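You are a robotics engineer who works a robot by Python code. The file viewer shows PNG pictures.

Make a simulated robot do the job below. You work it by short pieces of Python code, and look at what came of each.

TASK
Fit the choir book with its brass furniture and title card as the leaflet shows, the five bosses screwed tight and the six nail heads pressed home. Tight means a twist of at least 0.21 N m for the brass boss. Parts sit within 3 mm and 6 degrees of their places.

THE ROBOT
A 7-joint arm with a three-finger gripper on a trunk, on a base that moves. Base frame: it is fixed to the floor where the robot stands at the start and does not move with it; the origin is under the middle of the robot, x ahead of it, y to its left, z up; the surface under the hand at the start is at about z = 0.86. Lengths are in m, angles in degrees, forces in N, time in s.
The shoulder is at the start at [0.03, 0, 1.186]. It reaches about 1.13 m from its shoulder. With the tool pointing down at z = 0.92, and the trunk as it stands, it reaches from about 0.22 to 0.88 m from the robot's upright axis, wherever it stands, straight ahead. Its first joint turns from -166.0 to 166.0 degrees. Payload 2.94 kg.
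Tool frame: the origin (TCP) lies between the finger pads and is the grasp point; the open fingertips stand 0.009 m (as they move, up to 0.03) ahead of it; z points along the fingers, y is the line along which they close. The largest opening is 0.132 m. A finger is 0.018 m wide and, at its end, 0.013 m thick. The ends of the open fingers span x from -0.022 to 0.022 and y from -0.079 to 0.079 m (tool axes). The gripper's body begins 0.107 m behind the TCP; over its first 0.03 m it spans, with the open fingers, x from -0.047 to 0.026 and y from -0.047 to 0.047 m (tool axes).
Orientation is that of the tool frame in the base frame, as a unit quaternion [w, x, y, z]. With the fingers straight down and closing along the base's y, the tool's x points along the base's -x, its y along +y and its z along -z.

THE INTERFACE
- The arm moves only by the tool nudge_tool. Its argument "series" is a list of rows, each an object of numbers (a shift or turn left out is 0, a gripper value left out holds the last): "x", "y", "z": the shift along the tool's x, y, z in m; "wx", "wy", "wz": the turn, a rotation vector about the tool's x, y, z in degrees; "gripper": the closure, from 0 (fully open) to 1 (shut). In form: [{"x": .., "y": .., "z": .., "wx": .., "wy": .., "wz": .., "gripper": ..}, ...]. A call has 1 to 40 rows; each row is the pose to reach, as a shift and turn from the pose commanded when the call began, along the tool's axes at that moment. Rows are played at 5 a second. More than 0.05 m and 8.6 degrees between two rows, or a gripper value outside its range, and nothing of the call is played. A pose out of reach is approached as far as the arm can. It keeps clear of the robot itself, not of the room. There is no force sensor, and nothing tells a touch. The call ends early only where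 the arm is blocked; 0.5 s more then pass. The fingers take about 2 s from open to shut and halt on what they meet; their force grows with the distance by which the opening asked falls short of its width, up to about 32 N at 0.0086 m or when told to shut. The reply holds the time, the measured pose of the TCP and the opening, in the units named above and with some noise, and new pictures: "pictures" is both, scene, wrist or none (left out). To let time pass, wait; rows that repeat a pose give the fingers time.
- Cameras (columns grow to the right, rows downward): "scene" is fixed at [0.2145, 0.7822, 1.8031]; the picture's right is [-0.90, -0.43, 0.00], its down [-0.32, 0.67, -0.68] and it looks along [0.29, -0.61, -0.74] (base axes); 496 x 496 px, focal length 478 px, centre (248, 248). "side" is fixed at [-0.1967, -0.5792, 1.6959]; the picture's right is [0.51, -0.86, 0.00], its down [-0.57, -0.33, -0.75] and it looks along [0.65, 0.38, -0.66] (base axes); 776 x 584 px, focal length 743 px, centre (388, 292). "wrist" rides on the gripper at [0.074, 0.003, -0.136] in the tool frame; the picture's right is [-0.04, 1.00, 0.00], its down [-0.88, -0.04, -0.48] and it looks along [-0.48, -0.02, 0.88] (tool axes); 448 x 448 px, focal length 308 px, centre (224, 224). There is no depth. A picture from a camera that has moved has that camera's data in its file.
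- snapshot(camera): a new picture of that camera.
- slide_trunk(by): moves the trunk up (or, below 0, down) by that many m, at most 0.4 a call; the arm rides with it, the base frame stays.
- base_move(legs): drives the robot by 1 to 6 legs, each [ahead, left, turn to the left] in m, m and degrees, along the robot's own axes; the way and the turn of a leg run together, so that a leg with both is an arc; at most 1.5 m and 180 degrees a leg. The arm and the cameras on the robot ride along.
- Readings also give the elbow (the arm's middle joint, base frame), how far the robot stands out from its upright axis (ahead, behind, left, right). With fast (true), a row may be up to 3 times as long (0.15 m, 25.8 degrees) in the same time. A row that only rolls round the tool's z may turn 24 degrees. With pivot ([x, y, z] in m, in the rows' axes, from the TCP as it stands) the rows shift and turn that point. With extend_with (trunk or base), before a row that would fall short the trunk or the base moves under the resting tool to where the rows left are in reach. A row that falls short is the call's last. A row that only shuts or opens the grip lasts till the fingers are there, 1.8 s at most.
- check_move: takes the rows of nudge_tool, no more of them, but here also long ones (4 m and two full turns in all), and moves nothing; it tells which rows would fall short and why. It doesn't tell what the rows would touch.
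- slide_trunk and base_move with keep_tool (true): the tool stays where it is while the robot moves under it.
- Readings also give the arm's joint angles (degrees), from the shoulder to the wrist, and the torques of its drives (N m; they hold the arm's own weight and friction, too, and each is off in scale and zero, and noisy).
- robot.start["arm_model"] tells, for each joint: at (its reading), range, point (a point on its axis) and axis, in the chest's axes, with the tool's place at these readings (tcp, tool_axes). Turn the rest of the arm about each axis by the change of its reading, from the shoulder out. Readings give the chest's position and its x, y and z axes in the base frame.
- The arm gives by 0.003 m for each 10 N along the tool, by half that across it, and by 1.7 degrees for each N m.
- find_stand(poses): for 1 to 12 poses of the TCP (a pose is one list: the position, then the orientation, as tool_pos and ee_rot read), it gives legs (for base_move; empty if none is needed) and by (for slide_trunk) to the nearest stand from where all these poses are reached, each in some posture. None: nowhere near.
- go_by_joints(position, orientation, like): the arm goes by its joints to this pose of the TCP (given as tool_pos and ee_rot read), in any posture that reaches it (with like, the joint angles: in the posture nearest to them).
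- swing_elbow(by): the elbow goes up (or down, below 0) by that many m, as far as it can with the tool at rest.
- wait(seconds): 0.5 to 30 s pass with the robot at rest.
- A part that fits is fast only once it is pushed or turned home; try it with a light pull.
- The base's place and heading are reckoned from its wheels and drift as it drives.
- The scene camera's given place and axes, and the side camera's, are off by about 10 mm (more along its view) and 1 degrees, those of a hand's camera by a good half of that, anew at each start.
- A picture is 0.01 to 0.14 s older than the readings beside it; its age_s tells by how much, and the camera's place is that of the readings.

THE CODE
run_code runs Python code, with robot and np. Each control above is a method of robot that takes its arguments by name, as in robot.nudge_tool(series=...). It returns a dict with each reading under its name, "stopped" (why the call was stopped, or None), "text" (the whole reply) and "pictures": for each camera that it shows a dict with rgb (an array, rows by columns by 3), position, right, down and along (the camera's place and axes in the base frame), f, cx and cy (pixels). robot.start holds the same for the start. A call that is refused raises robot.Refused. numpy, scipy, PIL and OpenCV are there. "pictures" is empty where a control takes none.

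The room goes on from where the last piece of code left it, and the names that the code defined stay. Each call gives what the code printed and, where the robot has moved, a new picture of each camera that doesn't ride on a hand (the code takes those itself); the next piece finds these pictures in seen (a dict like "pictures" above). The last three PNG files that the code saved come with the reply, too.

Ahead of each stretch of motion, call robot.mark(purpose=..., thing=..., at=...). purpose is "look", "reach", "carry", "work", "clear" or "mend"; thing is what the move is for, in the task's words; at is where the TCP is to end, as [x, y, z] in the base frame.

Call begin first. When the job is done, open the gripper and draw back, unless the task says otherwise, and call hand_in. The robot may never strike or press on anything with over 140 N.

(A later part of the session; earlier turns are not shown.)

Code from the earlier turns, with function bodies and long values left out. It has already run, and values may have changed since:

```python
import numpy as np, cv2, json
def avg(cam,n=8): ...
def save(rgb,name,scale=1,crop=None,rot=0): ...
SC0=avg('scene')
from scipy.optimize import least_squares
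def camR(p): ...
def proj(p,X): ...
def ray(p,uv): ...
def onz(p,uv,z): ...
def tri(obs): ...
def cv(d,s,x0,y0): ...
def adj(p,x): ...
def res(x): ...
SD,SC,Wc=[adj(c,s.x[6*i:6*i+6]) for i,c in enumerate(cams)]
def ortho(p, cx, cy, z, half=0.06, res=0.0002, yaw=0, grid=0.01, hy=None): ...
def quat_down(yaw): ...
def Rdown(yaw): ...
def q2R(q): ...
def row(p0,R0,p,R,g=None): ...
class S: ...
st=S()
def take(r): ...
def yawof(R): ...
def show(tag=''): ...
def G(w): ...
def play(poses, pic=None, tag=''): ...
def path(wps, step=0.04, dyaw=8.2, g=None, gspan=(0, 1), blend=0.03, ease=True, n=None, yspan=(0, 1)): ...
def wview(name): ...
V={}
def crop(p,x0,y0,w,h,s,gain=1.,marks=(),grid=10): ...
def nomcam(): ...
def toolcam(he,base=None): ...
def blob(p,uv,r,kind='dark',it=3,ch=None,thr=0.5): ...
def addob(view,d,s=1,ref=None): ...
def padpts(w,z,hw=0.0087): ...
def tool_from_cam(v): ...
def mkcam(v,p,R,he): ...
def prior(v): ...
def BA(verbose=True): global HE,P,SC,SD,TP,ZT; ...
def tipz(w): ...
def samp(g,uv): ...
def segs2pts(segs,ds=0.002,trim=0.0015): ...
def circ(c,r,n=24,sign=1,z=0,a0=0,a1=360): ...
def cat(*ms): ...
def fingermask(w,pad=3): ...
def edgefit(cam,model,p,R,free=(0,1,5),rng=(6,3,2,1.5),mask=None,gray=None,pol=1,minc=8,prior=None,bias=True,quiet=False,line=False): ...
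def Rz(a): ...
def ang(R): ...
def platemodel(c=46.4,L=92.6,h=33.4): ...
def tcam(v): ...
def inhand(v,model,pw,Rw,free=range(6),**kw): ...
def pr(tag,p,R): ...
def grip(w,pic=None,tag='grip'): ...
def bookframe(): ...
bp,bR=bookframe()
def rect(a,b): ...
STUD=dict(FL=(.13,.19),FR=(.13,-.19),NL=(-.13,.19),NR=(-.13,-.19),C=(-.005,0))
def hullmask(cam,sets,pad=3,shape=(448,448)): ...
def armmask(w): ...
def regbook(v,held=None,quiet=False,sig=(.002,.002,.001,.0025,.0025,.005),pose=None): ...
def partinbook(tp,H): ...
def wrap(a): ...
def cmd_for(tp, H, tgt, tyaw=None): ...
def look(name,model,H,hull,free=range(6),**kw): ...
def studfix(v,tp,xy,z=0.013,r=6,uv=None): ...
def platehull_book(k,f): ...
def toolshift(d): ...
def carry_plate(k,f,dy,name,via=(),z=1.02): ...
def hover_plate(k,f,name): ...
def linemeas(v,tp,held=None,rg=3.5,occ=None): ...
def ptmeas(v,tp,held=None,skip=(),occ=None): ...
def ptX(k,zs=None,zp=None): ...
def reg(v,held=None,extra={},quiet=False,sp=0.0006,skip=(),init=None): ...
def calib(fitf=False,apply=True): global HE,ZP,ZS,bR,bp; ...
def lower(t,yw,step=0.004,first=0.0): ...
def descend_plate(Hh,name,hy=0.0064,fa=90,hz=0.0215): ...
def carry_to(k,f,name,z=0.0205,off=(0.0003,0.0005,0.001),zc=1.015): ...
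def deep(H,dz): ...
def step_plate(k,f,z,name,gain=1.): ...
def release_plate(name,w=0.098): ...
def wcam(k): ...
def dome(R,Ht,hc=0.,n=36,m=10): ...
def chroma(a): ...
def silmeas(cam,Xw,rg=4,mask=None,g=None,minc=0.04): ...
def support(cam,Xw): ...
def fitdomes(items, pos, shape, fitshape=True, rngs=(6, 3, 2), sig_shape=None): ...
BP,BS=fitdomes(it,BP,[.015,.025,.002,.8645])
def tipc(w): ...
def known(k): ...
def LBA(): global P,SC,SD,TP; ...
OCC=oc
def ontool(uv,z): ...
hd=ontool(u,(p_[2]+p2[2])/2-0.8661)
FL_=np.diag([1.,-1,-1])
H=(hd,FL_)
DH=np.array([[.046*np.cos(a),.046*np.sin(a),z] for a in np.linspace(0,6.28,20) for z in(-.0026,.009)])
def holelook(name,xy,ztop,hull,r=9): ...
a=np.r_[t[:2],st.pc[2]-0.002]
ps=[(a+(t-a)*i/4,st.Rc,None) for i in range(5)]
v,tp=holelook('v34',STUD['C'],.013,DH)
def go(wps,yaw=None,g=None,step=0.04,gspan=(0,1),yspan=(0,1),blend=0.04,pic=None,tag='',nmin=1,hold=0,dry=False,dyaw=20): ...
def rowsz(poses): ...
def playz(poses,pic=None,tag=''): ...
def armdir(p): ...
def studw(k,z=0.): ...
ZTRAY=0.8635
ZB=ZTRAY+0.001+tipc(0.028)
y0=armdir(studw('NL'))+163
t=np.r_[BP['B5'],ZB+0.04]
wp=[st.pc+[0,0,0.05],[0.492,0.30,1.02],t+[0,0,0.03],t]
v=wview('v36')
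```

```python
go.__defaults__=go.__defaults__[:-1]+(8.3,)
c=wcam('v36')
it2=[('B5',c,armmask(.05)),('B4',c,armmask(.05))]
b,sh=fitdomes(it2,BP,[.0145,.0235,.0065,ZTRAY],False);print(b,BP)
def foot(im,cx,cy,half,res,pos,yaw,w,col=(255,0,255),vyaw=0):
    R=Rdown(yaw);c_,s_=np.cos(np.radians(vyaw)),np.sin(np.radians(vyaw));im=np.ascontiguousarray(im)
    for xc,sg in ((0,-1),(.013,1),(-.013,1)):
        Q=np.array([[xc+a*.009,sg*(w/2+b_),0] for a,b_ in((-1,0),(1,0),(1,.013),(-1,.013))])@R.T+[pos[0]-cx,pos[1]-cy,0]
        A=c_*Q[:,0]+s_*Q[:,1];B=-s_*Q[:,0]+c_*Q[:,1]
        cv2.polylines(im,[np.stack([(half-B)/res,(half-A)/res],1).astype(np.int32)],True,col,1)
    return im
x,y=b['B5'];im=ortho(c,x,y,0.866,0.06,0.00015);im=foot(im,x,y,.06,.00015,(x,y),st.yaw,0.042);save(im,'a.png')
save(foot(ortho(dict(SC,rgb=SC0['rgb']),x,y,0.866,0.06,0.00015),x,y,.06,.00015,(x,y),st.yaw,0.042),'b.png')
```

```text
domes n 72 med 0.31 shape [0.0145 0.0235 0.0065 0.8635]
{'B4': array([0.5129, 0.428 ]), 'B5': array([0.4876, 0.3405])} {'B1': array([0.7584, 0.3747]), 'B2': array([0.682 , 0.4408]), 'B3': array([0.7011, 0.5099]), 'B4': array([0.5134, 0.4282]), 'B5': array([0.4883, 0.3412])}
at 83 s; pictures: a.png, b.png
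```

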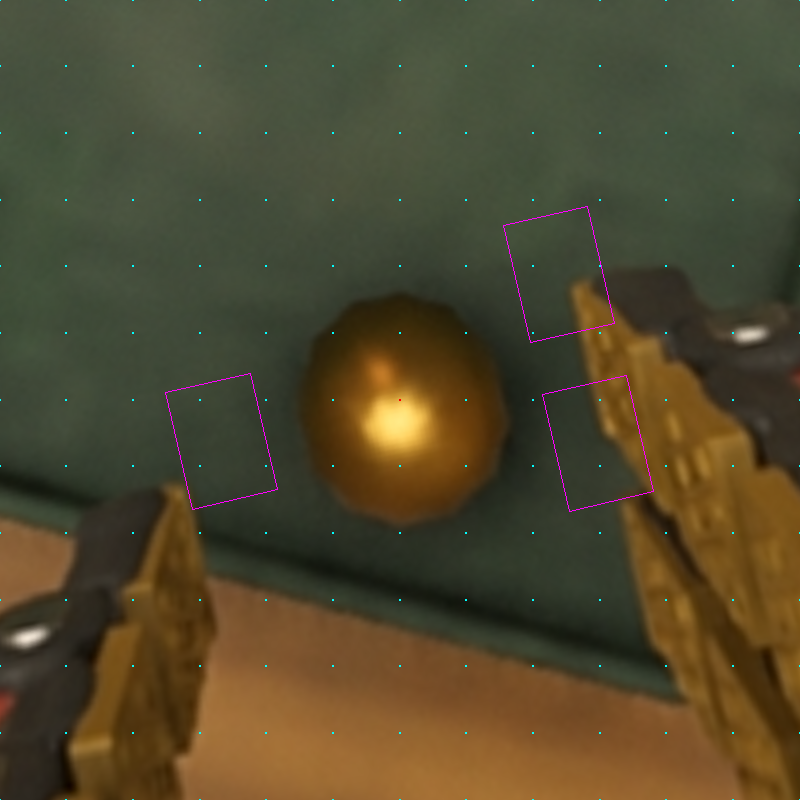

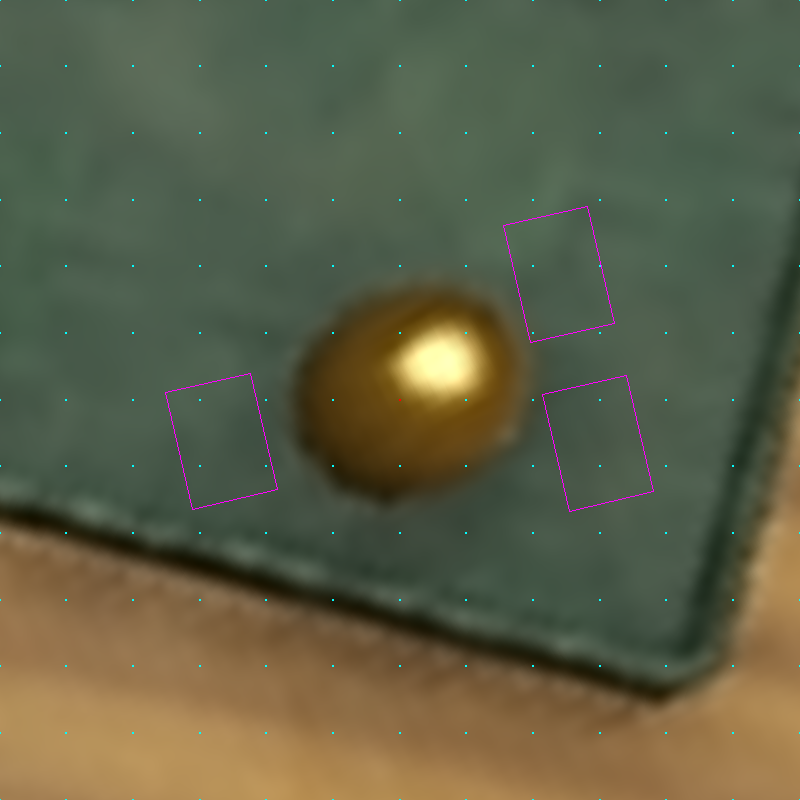

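```python
BSH=[.0145,.0235,.0065]
def boss_in_tool(v,xy,zb,sh=None,mask=None,rngs=(7,3,2),freez=False):
    # dome hanging in the tool frame: base plane at tool z = zb
    tc=tcam(v);D=dome(*(sh or BSH))*[1,1,-1];x=np.r_[xy,zb];m=armmask(v['w']) if mask is None else mask
    for rg in rngs:
        ok,h,e=silmeas(tc,D+x,rg,m)
        so=least_squares(lambda y:np.r_[(support(tc,D+(y if freez else np.r_[y[:2],zb]))-h)[ok]/.4,(y[2]-zb)/.002],x,loss='soft_l1',x_scale=1e-3);x=so.x
    st.dbg=[(*q,(0,255,0)) for q in e[ok]];print(' dome in tool',np.round(x*1000,2),'n',ok.sum(),'med %.2f'%(np.median(np.abs(so.fun))*.4));return x
p_,R_=prior(V['v36']);tg=np.r_[b['B5'],ZB+0.0003]
go([st.pc+(tg-p_)],g=G(0.041),step=0.02,gspan=(0,.6))
v=wview('v37');p_,R_=prior(v);print(p_)
xb=boss_in_tool(v,[0,0],p_[2]-ZTRAY);boss_in_tool(v,[0,0],p_[2]-ZTRAY,freez=True)
save(crop(v,160,130,130,130,7,1.4,st.dbg),'a.png')
```

```text
t 84.0 p [0.4871 0.3408 0.8976] yaw -167.03 err mm [0.5  1.57 0.76] deg [-0.13  0.1  -0.02] w 0.0412 | j [ -39.9   18.7   34.2   95.8   -0.2   31.2 -152.9] tq [  1.47 -21.47 -24.36  -6.67   0.01   0.08  -0.1 ] 
[0.4872 0.3407 0.8981]
 dome in tool [-0.13 -0.06 34.58] n 33 med 0.70
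 dome in tool [ 2.45  0.17 27.99] n 35 med 0.52
at 84 s; pictures: scene, side, a.png
```

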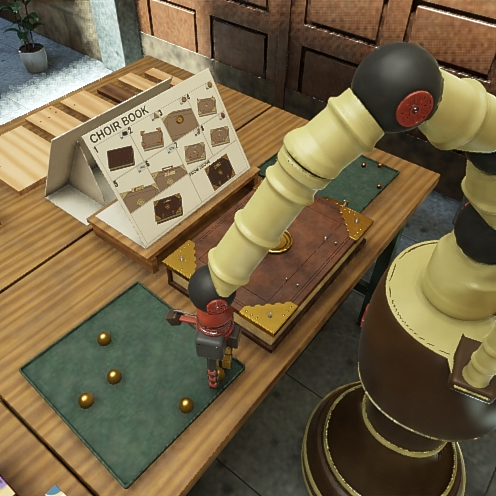

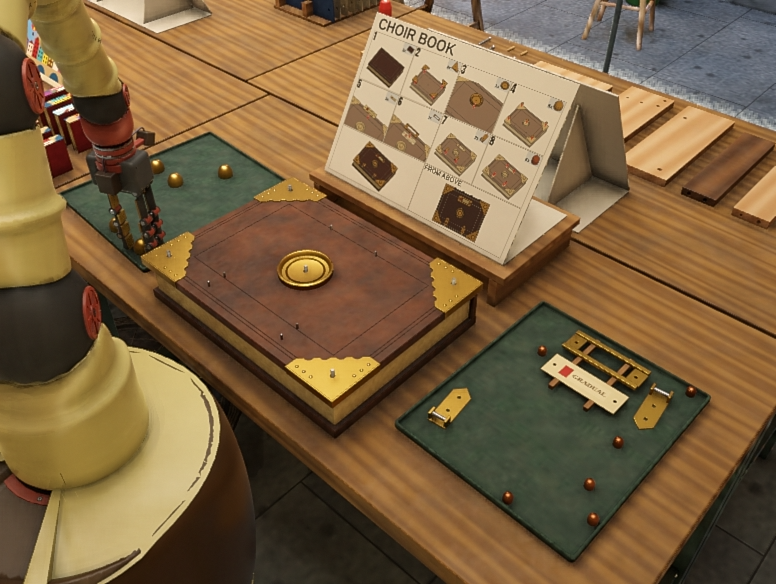

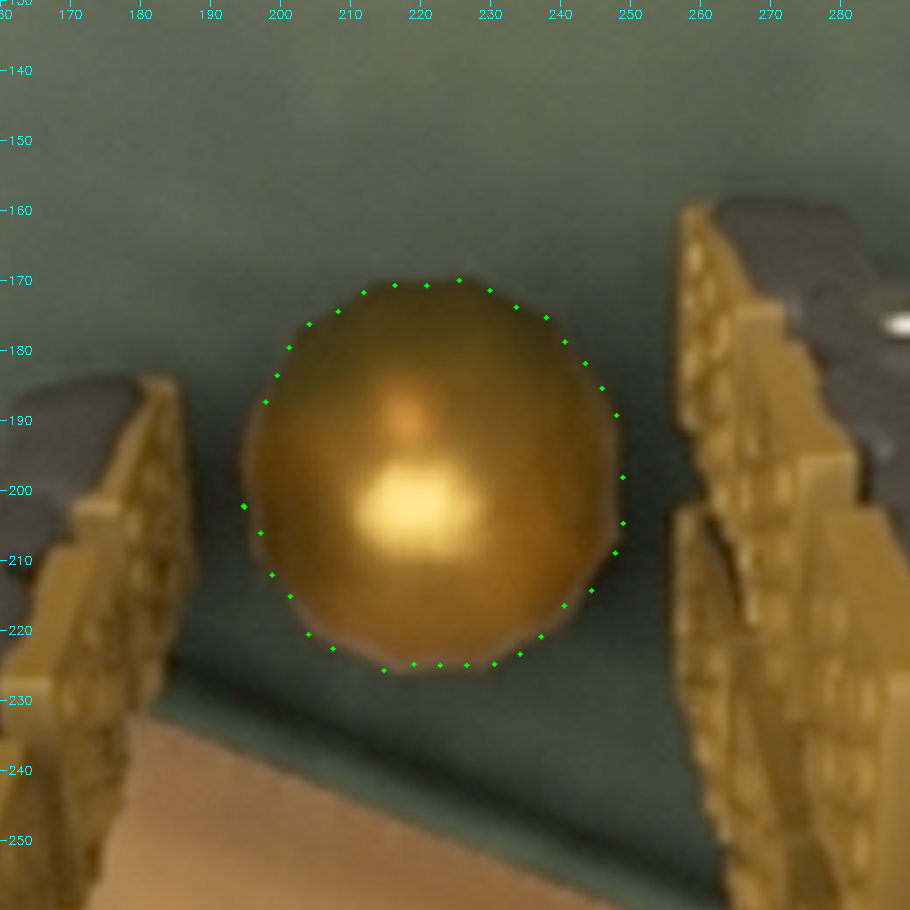

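```python
it3=[('B5',wcam('v37'),None),('B5',wcam('v36'),armmask(.05)),('B4',wcam('v36'),armmask(.05)),('B3',wcam('v26'),armmask(.075)),('B3',wcam('v24'),armmask(.098)),('B1',wcam('v24'),armmask(.098)),('B2',wcam('v5'),armmask(.096)),('B3',wcam('v5'),armmask(.096)),('B2',wcam('v4'),armmask(.096)),('B2',wcam('v17'),None),('B3',wcam('v17'),None)]+[(k,SD,None) for k in BP]
BP,BS=fitdomes(it3,BP,[.015,.0235,.0065,ZTRAY]);print(BP);BSH=list(BS[:3])
xb=boss_in_tool(V['v37'],[0,0],0.0345)
grip(0.024)
v=wview('v38');p_,R_=prior(v);print(p_)
mk_=np.zeros((448,448),bool);mk_[:,:201]=True;mk_[:,243:]=True
xb=boss_in_tool(v,[0,0],0.0345,mask=mk_)
save(crop(v,160,130,130,130,7,1.4,st.dbg),'a.png')
```

```text
domes n 537 med 0.35 shape [0.0147 0.0234 0.0059 0.8641]
{'B1': array([0.7584, 0.3749]), 'B2': array([0.6818, 0.4402]), 'B3': array([0.7008, 0.5091]), 'B4': array([0.513 , 0.4279]), 'B5': array([0.4875, 0.3406])}
 dome in tool [-0.27 -0.09 34.5 ] n 33 med 0.64
grip t 85.5 p [0.487  0.3394 0.8982] yaw -166.92 err mm [0.4  0.17 1.36] deg [-0.37  0.19  0.09] w 0.0287 | j [ -39.9   18.7   34.2   95.7   -0.2   31.4 -152.9] tq [  0.38 -21.5  -25.68  -7.44  -0.07   0.1    0.01] 
[0.4869 0.3392 0.8977]
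 dome in tool [ 0.01 -0.03 34.5 ] n 19 med 0.36
at 86 s; pictures: scene, side, a.png
```

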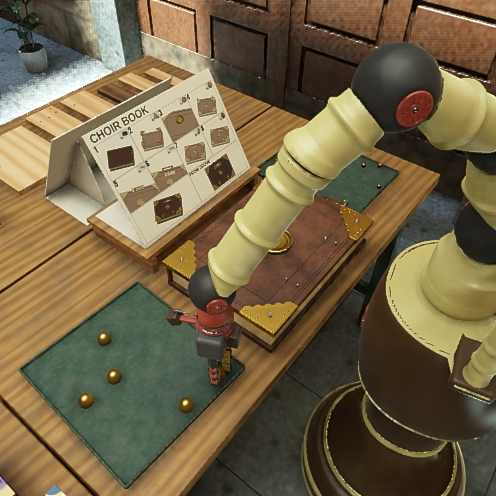

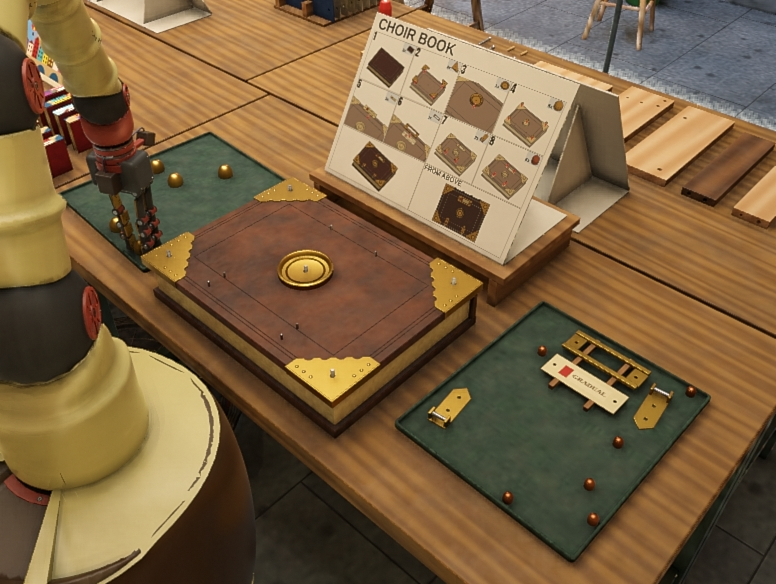

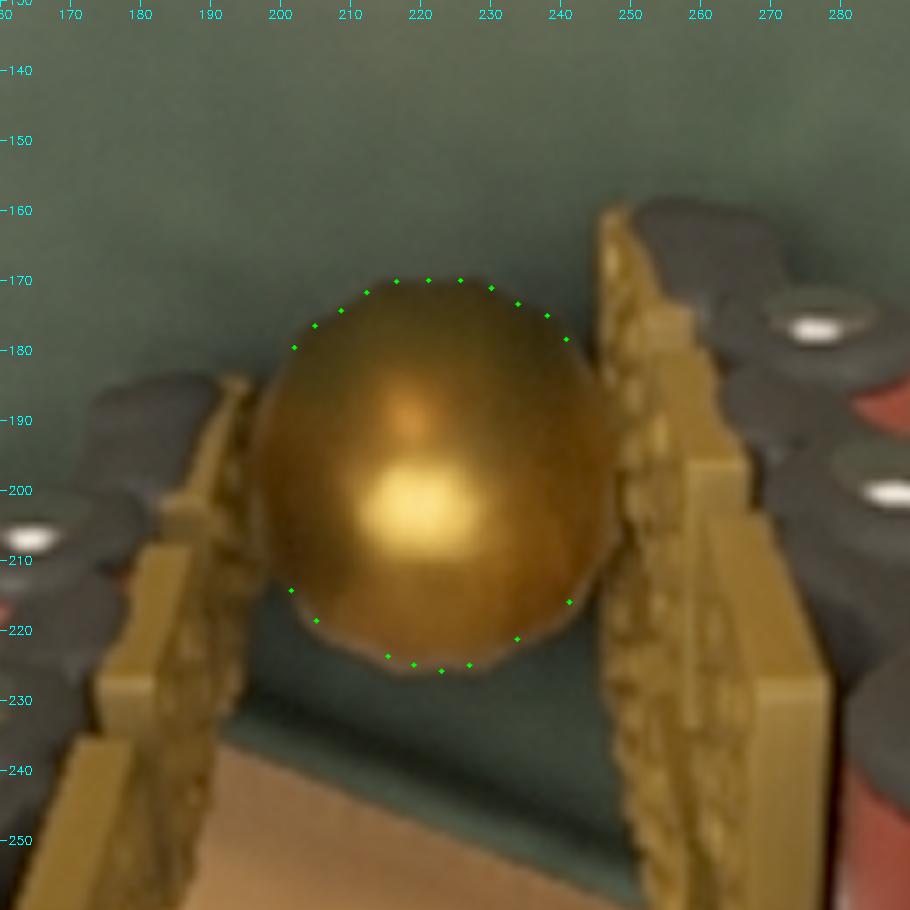

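```python
H=(np.array([0,0,0.0342]),FL_);BH=dome(.0152,.024,.006,12,4)
def carry_boss(k,name,z=0.016,off=(0.0003,0.001,0.001),zc=1.02,yaw=None,via=()):
    robot.mark(purpose='carry',thing='brass boss',at=studw(k,0.045).tolist())
    t,_=cmd_for((st.pc+off,st.Rc),H,[*STUD[k],z])
    go([np.r_[st.pc[:2],zc+0.008]]+list(via)+[np.r_[t[:2],zc],t],step=0.042,blend=0.03,yaw=yaw,yspan=(.1,.9))
    return bosslook(name)
def bosslook(name,img=True):
    v=wview(name);tp=reg(v,BH@H[1].T+H[0]);pr('in book',*partinbook(tp,H))
    if img: save(crop(v,0,0,448,448,2.2,1,st.dbg),'b.png')
    return v,tp
v,tp=carry_boss('NL','v39')
save(crop(seen['side'],130,215,80,70,10,1.2),'a.png')
```

```text
t 87.6 p [0.4308 0.2015 0.9944] yaw -166.91 err mm [-0.19 -0.54  2.02] deg [-0.1  -0.13  0.09] w 0.0287 | j [ -30.    -3.8   34.   115.8   -0.2   33.7 -162.9] tq [  1.74 -14.01 -22.3   -7.59  -0.01  -0.01  -0.11] 
 reg v39 n 178 med 0.10 {'pLi': [-0.0, -0.0]} -prior [-0.04  0.5  -0.17] [-0.01  0.04 -0.04] sd [0.16 0.09 0.29] -cmd [0.56 0.14 2.83]
in book [-129.49  189.15   17.83] tilt [-0.19  0.1 ] ang 25.27
at 88 s; pictures: scene, side, b.png, a.png
```

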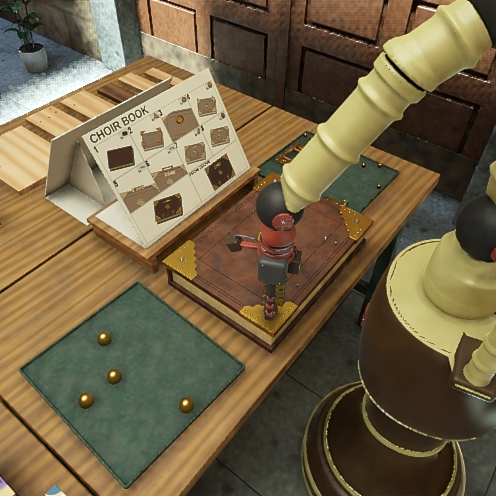

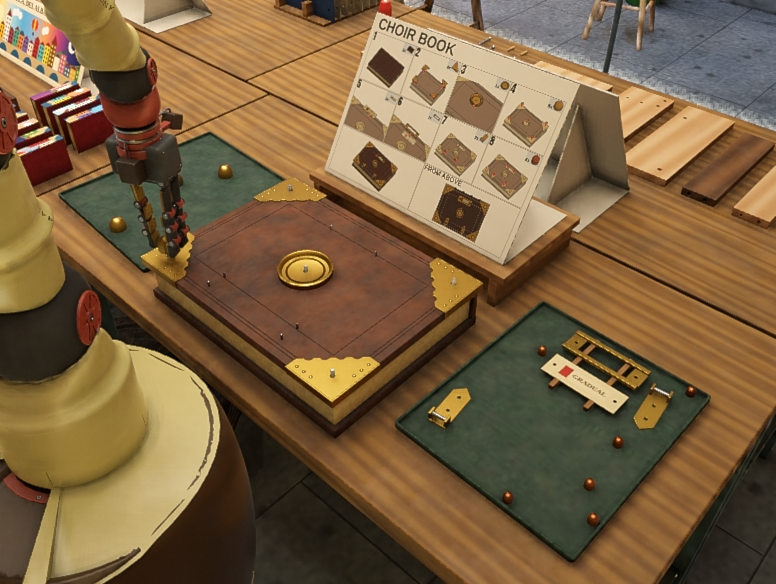

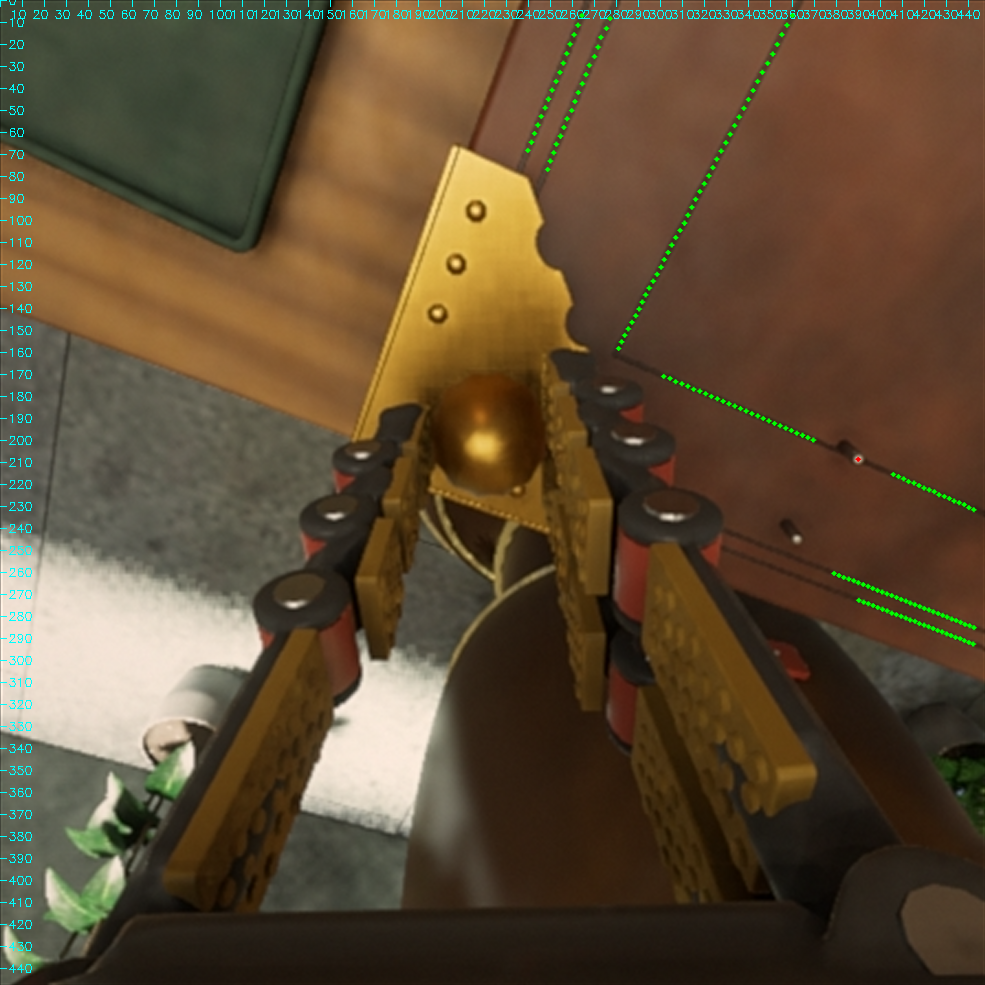

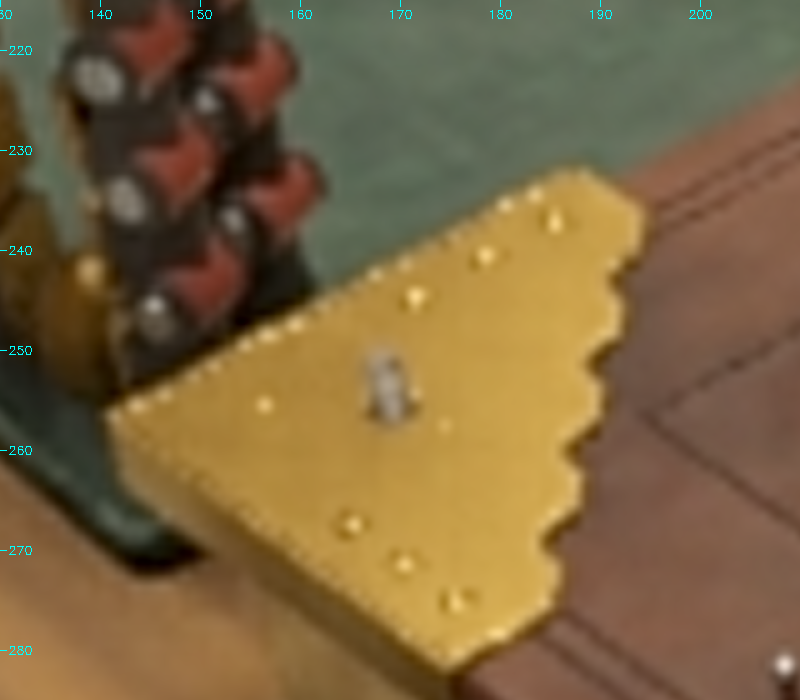

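```python
def lowerto(xy,z,n=3,first=0.0015,tag=''):
    t,_=cmd_for(tp,H,[*xy,z]);print('d',np.round((t-st.pc)*1000,2))
    a=np.r_[t[:2],st.pc[2]-first]
    return playz([(a+(t-a)*i/n,st.yaw,None) for i in range(n+1)],tag=tag)
lowerto(STUD['NL'],0.010)
v,tp=bosslook('v40')
```

```text
d [-0.32  0.94 -7.83]
 t 88.8 p [0.4296 0.2037 0.9863] yaw -166.91 err mm [-1.07  0.72  1.76] deg [ 0.01 -0.11  0.09] w 0.0287 | j [ -30.3   -2.9   34.7  115.5   -0.2   32.4 -162.6] tq [  0.58 -14.33 -21.97  -7.24  -0.08  -0.01  -0.01] 
 reg v40 n 167 med 0.10 {'pLi': [-0.1, 0.0], 'pLo': [0.0, 0.1]} -prior [ 0.5   0.22 -0.22] [-0.02  0.02 -0.06] sd [0.15 0.08 0.27] -cmd [0.21 0.94 2.12]
in book [-130.51  190.78    9.29] tilt [-0.19 -0.01] ang 25.24
at 89 s; pictures: scene, side, b.png
```

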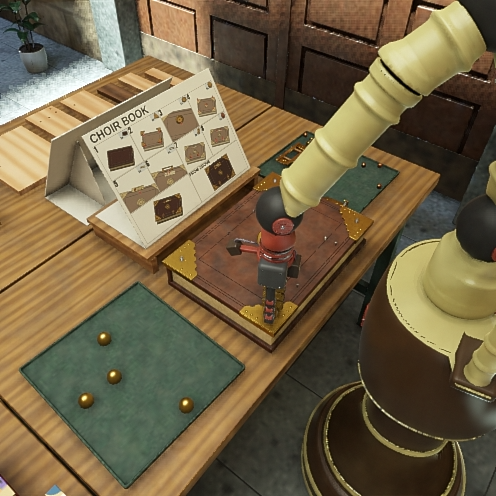

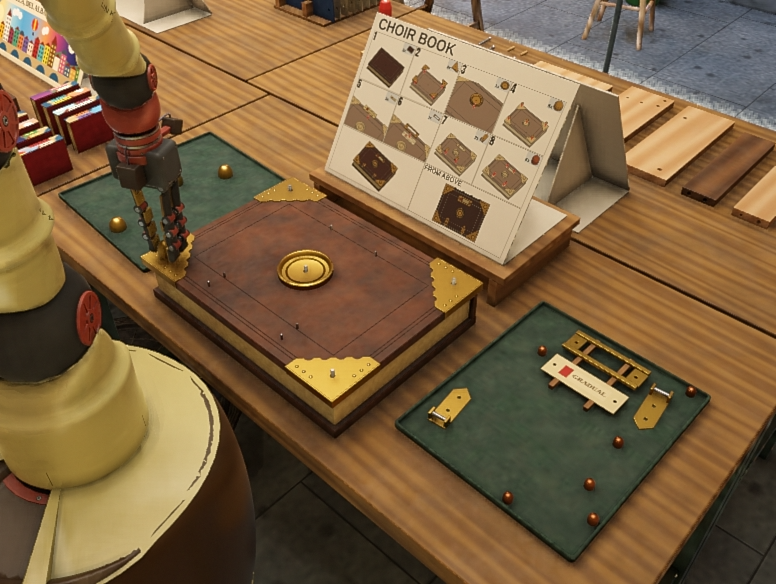

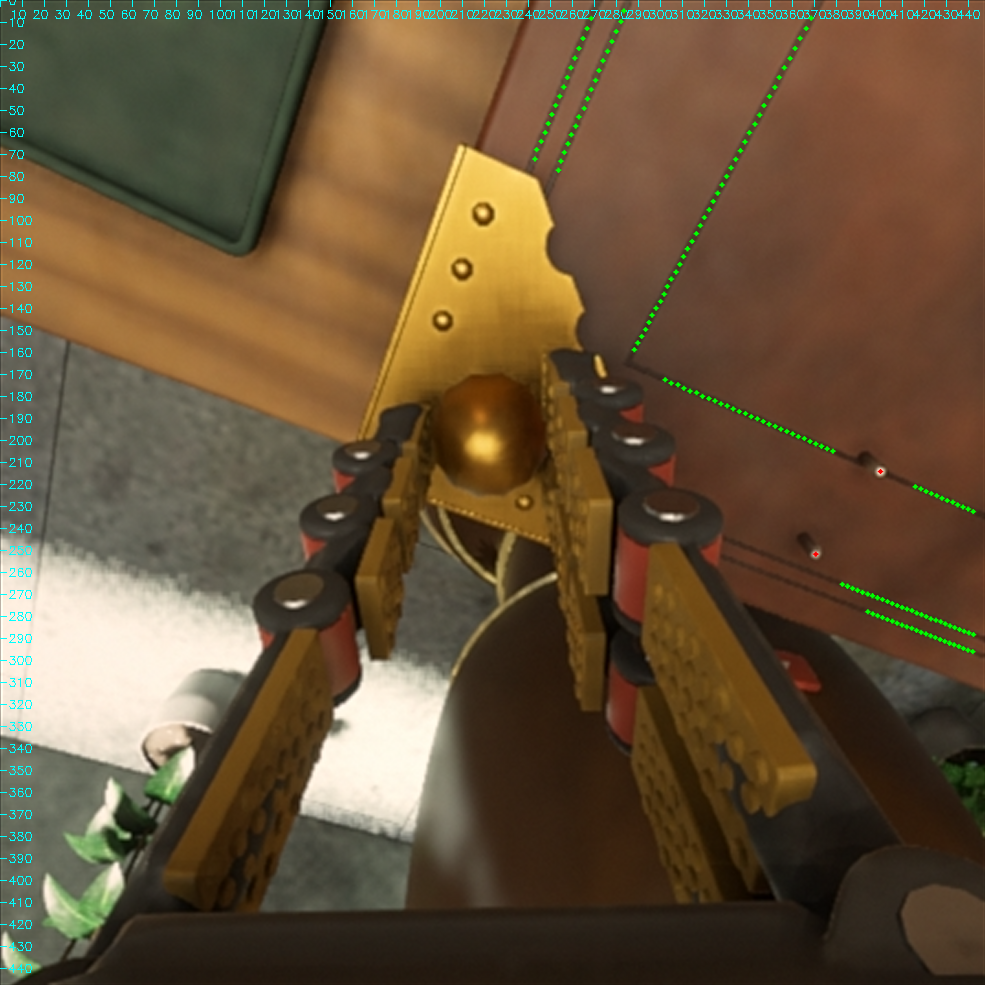

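```python
t,_=cmd_for(tp,H,[*STUD['NL'],0.0045]);t[:2]=st.pc[:2]+0.7*(t[:2]-st.pc[:2])
go([t],step=0.002)
v,tp=bosslook('v41')
```

```text
t 89.6 p [0.4297 0.2028 0.9823] yaw -166.91 err mm [-1.19  0.42  2.55] deg [0.   0.   0.09] w 0.0287 | j [ -30.1   -2.5   34.9  115.2   -0.2   32.2 -162.8] tq [ -0.26 -13.21 -21.39  -7.7    0.09  -0.6   -0.02] 
 reg v41 n 158 med 0.10 {'pLi': [0.0, 0.1]} -prior [ 1.02  0.12 -0.52] [-0.01  0.01 -0.04] sd [0.15 0.08 0.28] -cmd [0.15 0.82 3.73]
in book [-130.26  190.07    6.11] tilt [-0.06  0.03] ang 25.29
at 90 s; pictures: scene, side, b.png
```

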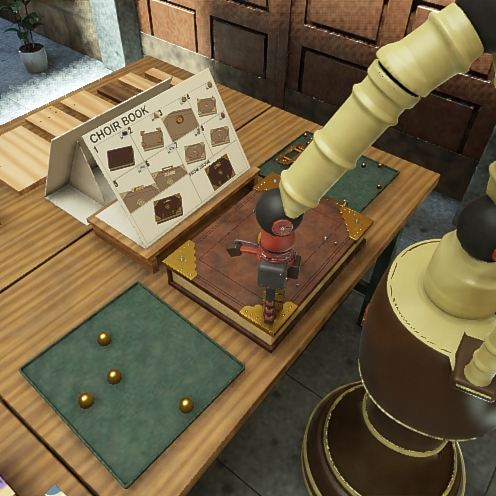

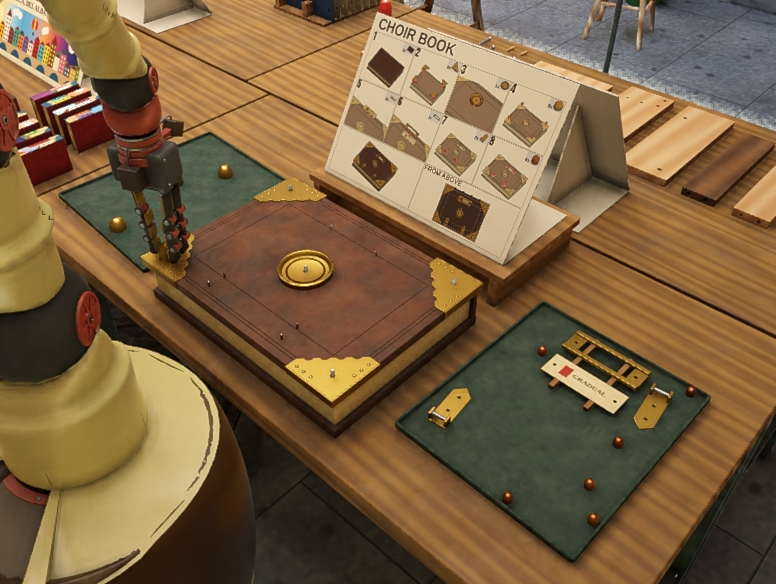

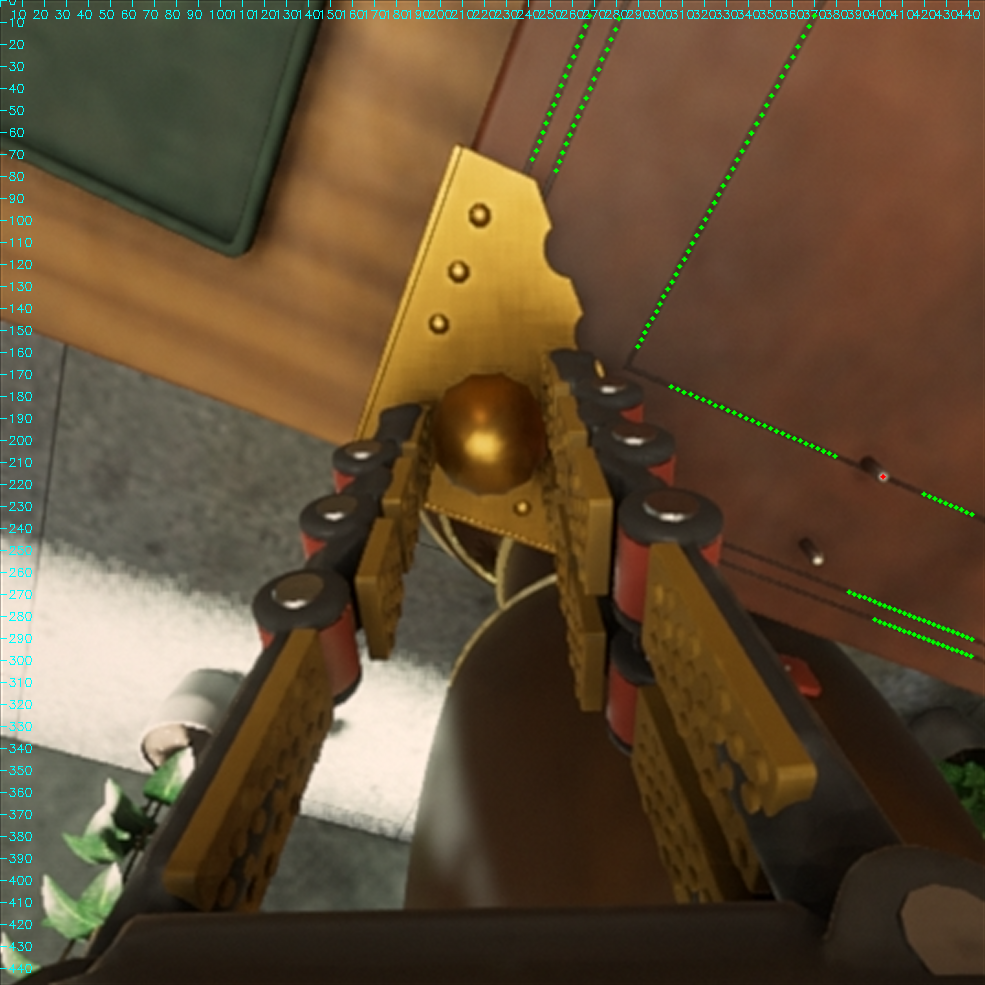

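```python
def turn(deg,dz=0.,rate=23.5,tag='turn',g=None,dxy=(0,0)):
    n=int(np.ceil(abs(deg)/rate));d=np.array([dxy[0],dxy[1],-dz])
    return playz([(st.pc+d*(i+1)/n,st.yaw-deg*(i+1)/n,g) for i in range(n)],tag=tag)
robot.mark(purpose='work',thing='brass boss',at=studw('NL',0.037).tolist())
for i in range(3):
    try: turn(108,0.0007)
    except robot.Refused as e: print(e);turn(108,0)
    v,tp=bosslook('v42_%d'%i)
    if abs(st.tq[6])>0.25: break
```

```text
turn t 91.0 p [0.4314 0.2037 0.9833] yaw 85.22 err mm [0.51 1.32 4.25] deg [-0.15  0.17  0.22] w 0.0287 | j [-30.1  -2.3  35.1 114.8   0.   32.4 -55.1] tq [  0.28 -12.67 -20.43  -7.15   0.17  -0.29  -0.09] 
 reg v42_0 n 180 med 0.19 {} -prior [ 0.2   0.05 -0.6 ] [-0.01  0.03 -0.03] sd [0.12 0.14 0.3 ] -cmd [0.73 0.98 4.16]
in book [-129.79  190.3     5.84] tilt [0.05 0.11] ang -82.57
turn t 92.5 p [0.431  0.2034 0.9823] yaw -22.96 err mm [0.11 1.02 3.95] deg [-0.11  0.02  0.05] w 0.0287 | j [-30.   -2.3  35.3 114.7  -0.1  32.5  53. ] tq [ -0.89 -12.01 -19.61  -6.95   0.14  -0.8    0.13] 
 reg v42_1 n 172 med 0.10 {'pLi': [-0.3, 0.3], 'pLo': [-0.1, -0.1]} -prior [-0.06  0.13  0.54] [-0.04  0.02  0.08] sd [0.15 0.18 0.35] -cmd [0.75 0.55 4.28]
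in book [-129.63  189.87    5.26] tilt [-0.03  0.14] ang 169.44
turn t 93.8 p [0.4297 0.2022 0.981 ] yaw -130.97 err mm [-1.19 -0.18  3.35] deg [-0.42 -0.19  0.03] w 0.0287 | j [-30.4  -2.6  35.6 114.8  -0.8  32.1 162. ] tq [ -2.02 -12.55 -19.55  -6.89   0.47  -1.08   0.  ] 
 reg v42_2 n 110 med 0.10 {} -prior [ 0.19  0.88 -0.12] [0.01 0.   0.03] sd [0.59 0.19 0.3 ] -cmd [0.08 0.66 3.91]
in book [-130.15  189.74    4.19] tilt [-0.3   0.29] ang 61.40
at 94 s; pictures: scene, side, b.png
```

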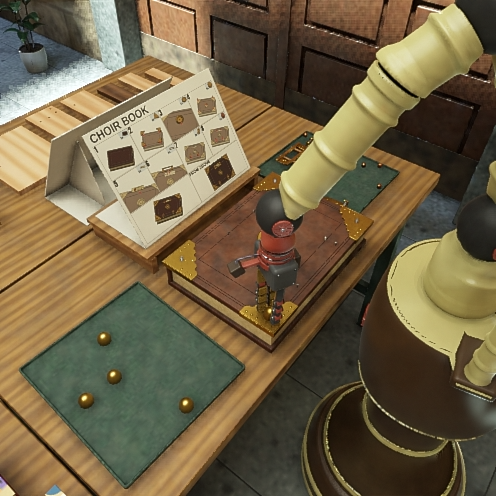

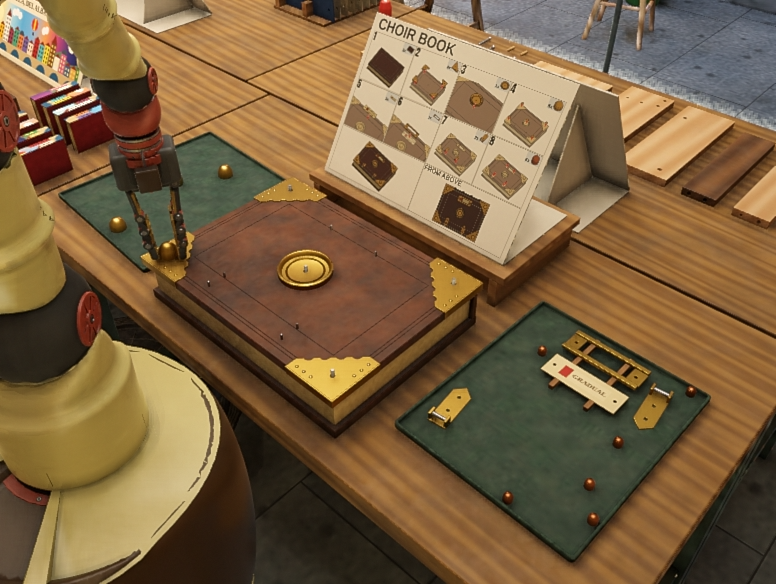

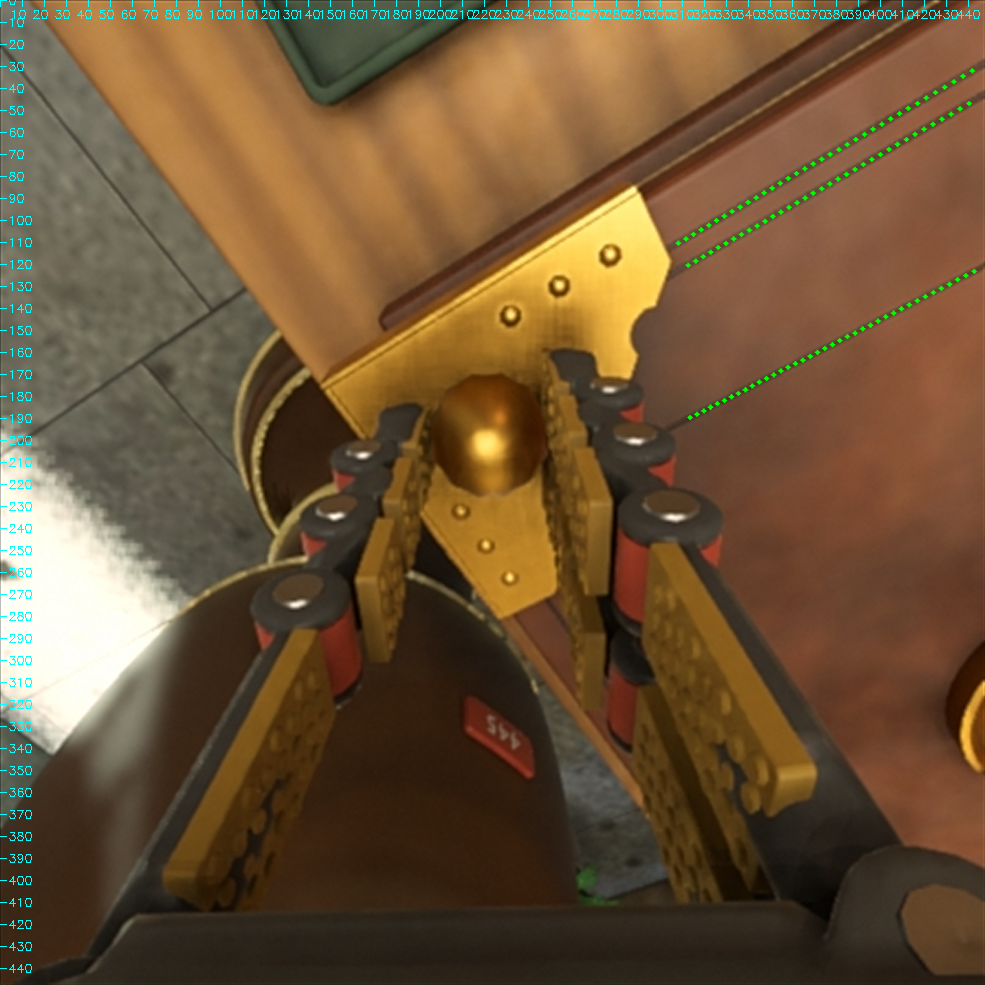

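```python
def rewind(deg,dz,dxy=(0,0),wo=0.039,wg=0.024,rate=23.5):
    p1=st.pc+[dxy[0],dxy[1],dz*0.55];p2=st.pc+[dxy[0],dxy[1],dz];n=int(np.ceil(deg/rate))
    ps=[(p1,st.yaw,None),(p1,st.yaw,G(wo))]+[(p1+(p2-p1)*min(1,(i+1)/5),st.yaw+deg*(i+1)/n,G(wo)) for i in range(n)]
    ps+=[(p2,st.yaw+deg,G(wo)),(p2,st.yaw+deg,G(wg))]
    return playz(ps,tag='rewind')
rewind(324,0.004,(0.0,-0.0006))
v,tp=bosslook('v43',False)
turn(200,0.0013)
v,tp=bosslook('v44')
```

```text
rewind t 99.4 p [0.4302 0.2027 0.9812] yaw -167.03 err mm [-0.69  0.92 -0.45] deg [-0.21 -0.14 -0.02] w 0.0287 | j [ -30.1   -3.1   35.9  114.8   -0.4   32.1 -162.5] tq [  2.8  -14.68 -22.61  -7.62  -0.31  -0.21  -0.1 ] 
 reg v43 n 155 med 0.10 {'pLi': [0.2, 0.2]} -prior [ 1.17 -0.08 -0.01] [-0.03  0.    0.02] sd [0.15 0.08 0.27] -cmd [0.52 1.21 0.54]
in book [-129.73  189.87    4.82] tilt [-0.26  0.16] ang 25.16
turn t 101.7 p [0.4312 0.2024 0.9814] yaw -7.22 err mm [0.31 0.62 1.05] deg [ 0.24  0.21 -0.22] w 0.0282 | j [-29.8  -3.   36.  114.6   0.5  32.2  36.4] tq [  0.53 -13.45 -21.41  -7.39   0.07  -0.22  -0.05] 
 reg v44 n 203 med 0.19 {'pLi': [-0.2, 0.1], 'pLo': [-0.2, -0.0]} -prior [-0.48  0.56  0.55] [-0.01  0.01  0.06] sd [0.13 0.15 0.28] -cmd [0.08 1.4  1.79]
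in book [-130.43  190.18    4.77] tilt [ 0.13 -0.22] ang -174.84
at 102 s; pictures: scene, side, b.png
```

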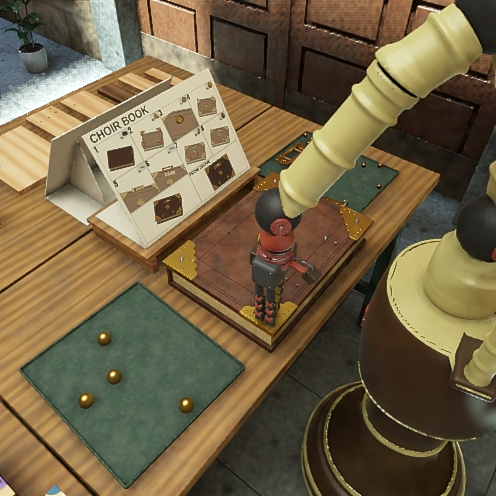

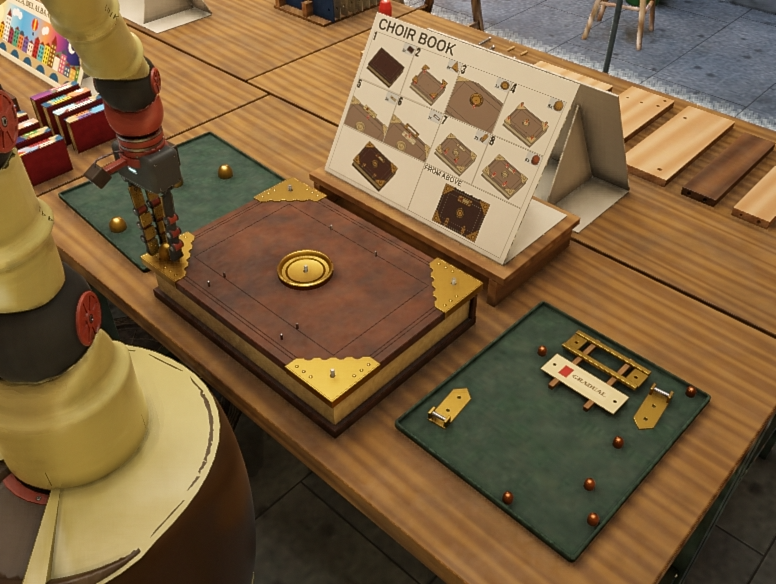

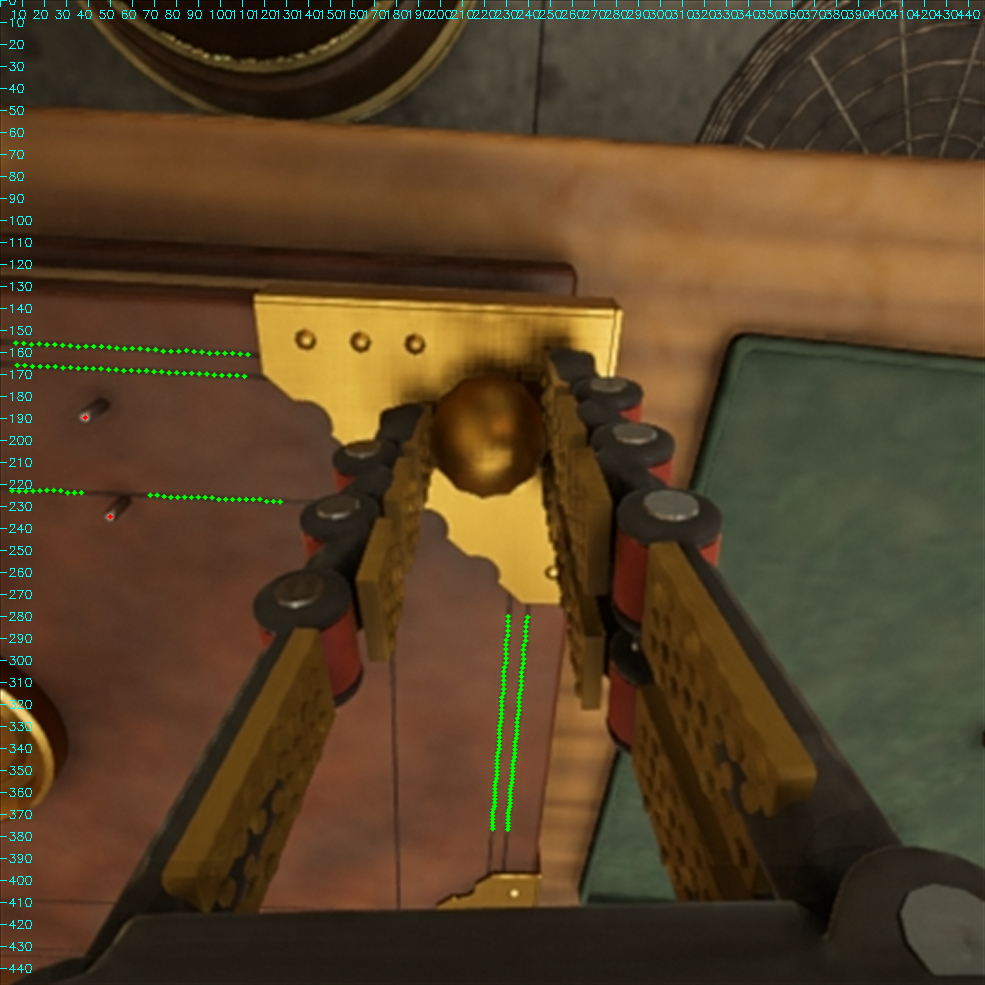

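```python
for i in range(3):
    turn(43,0.0003)
    v,tp=bosslook('v45_%d'%i)
    if abs(st.tq[6])>0.22: break
```

```text
turn t 102.4 p [0.4312 0.2024 0.9812] yaw -50.05 err mm [0.31 0.62 1.15] deg [ 0.1   0.21 -0.05] w 0.0282 | j [-29.8  -2.9  36.  114.4   0.4  32.4  79.4] tq [  2.49 -13.96 -21.64  -7.48  -0.11  -0.58  -0.17] 
 reg v45_0 n 154 med 0.10 {} -prior [-0.09  0.57 -0.1 ] [-0.    0.    0.06] sd [0.17 0.24 0.44] -cmd [0.64 1.73 1.69]
in book [-129.96  190.5     4.37] tilt [ 0.14 -0.  ] ang 142.27
turn t 103.3 p [0.4311 0.2023 0.9811] yaw -93.24 err mm [0.21 0.52 1.35] deg [ 0.    0.16 -0.24] w 0.0282 | j [-29.8  -2.9  36.  114.5   0.4  32.3 122.6] tq [  2.91 -14.   -21.39  -7.48  -0.37  -0.57  -0.03] 
 reg v45_1 n 196 med 0.10 {'pLi': [-0.1, 0.7]} -prior [-0.48  0.54  0.39] [-0.03  0.04  0.05] sd [0.18 0.15 0.35] -cmd [0.84 1.59 1.78]
in book [-129.73  190.4     4.16] tilt [ 0.12 -0.  ] ang 99.12
turn t 104.1 p [0.4309 0.2023 0.9809] yaw -136.21 err mm [0.01 0.52 1.45] deg [ 0.21  0.09 -0.2 ] w 0.0282 | j [-29.8  -2.9  36.  114.6   0.5  32.2 165.5] tq [  2.27 -13.38 -21.82  -7.62  -0.3   -0.35  -0.1 ] 
 reg v45_2 n 113 med 0.10 {} -prior [0.07 0.33 0.18] [-0.    0.    0.04] sd [0.59 0.19 0.29] -cmd [0.33 1.31 1.82]
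in book [-130.13  190.12    3.89] tilt [ 0.06 -0.16] ang 56.15
at 104 s; pictures: scene, side, b.png
```

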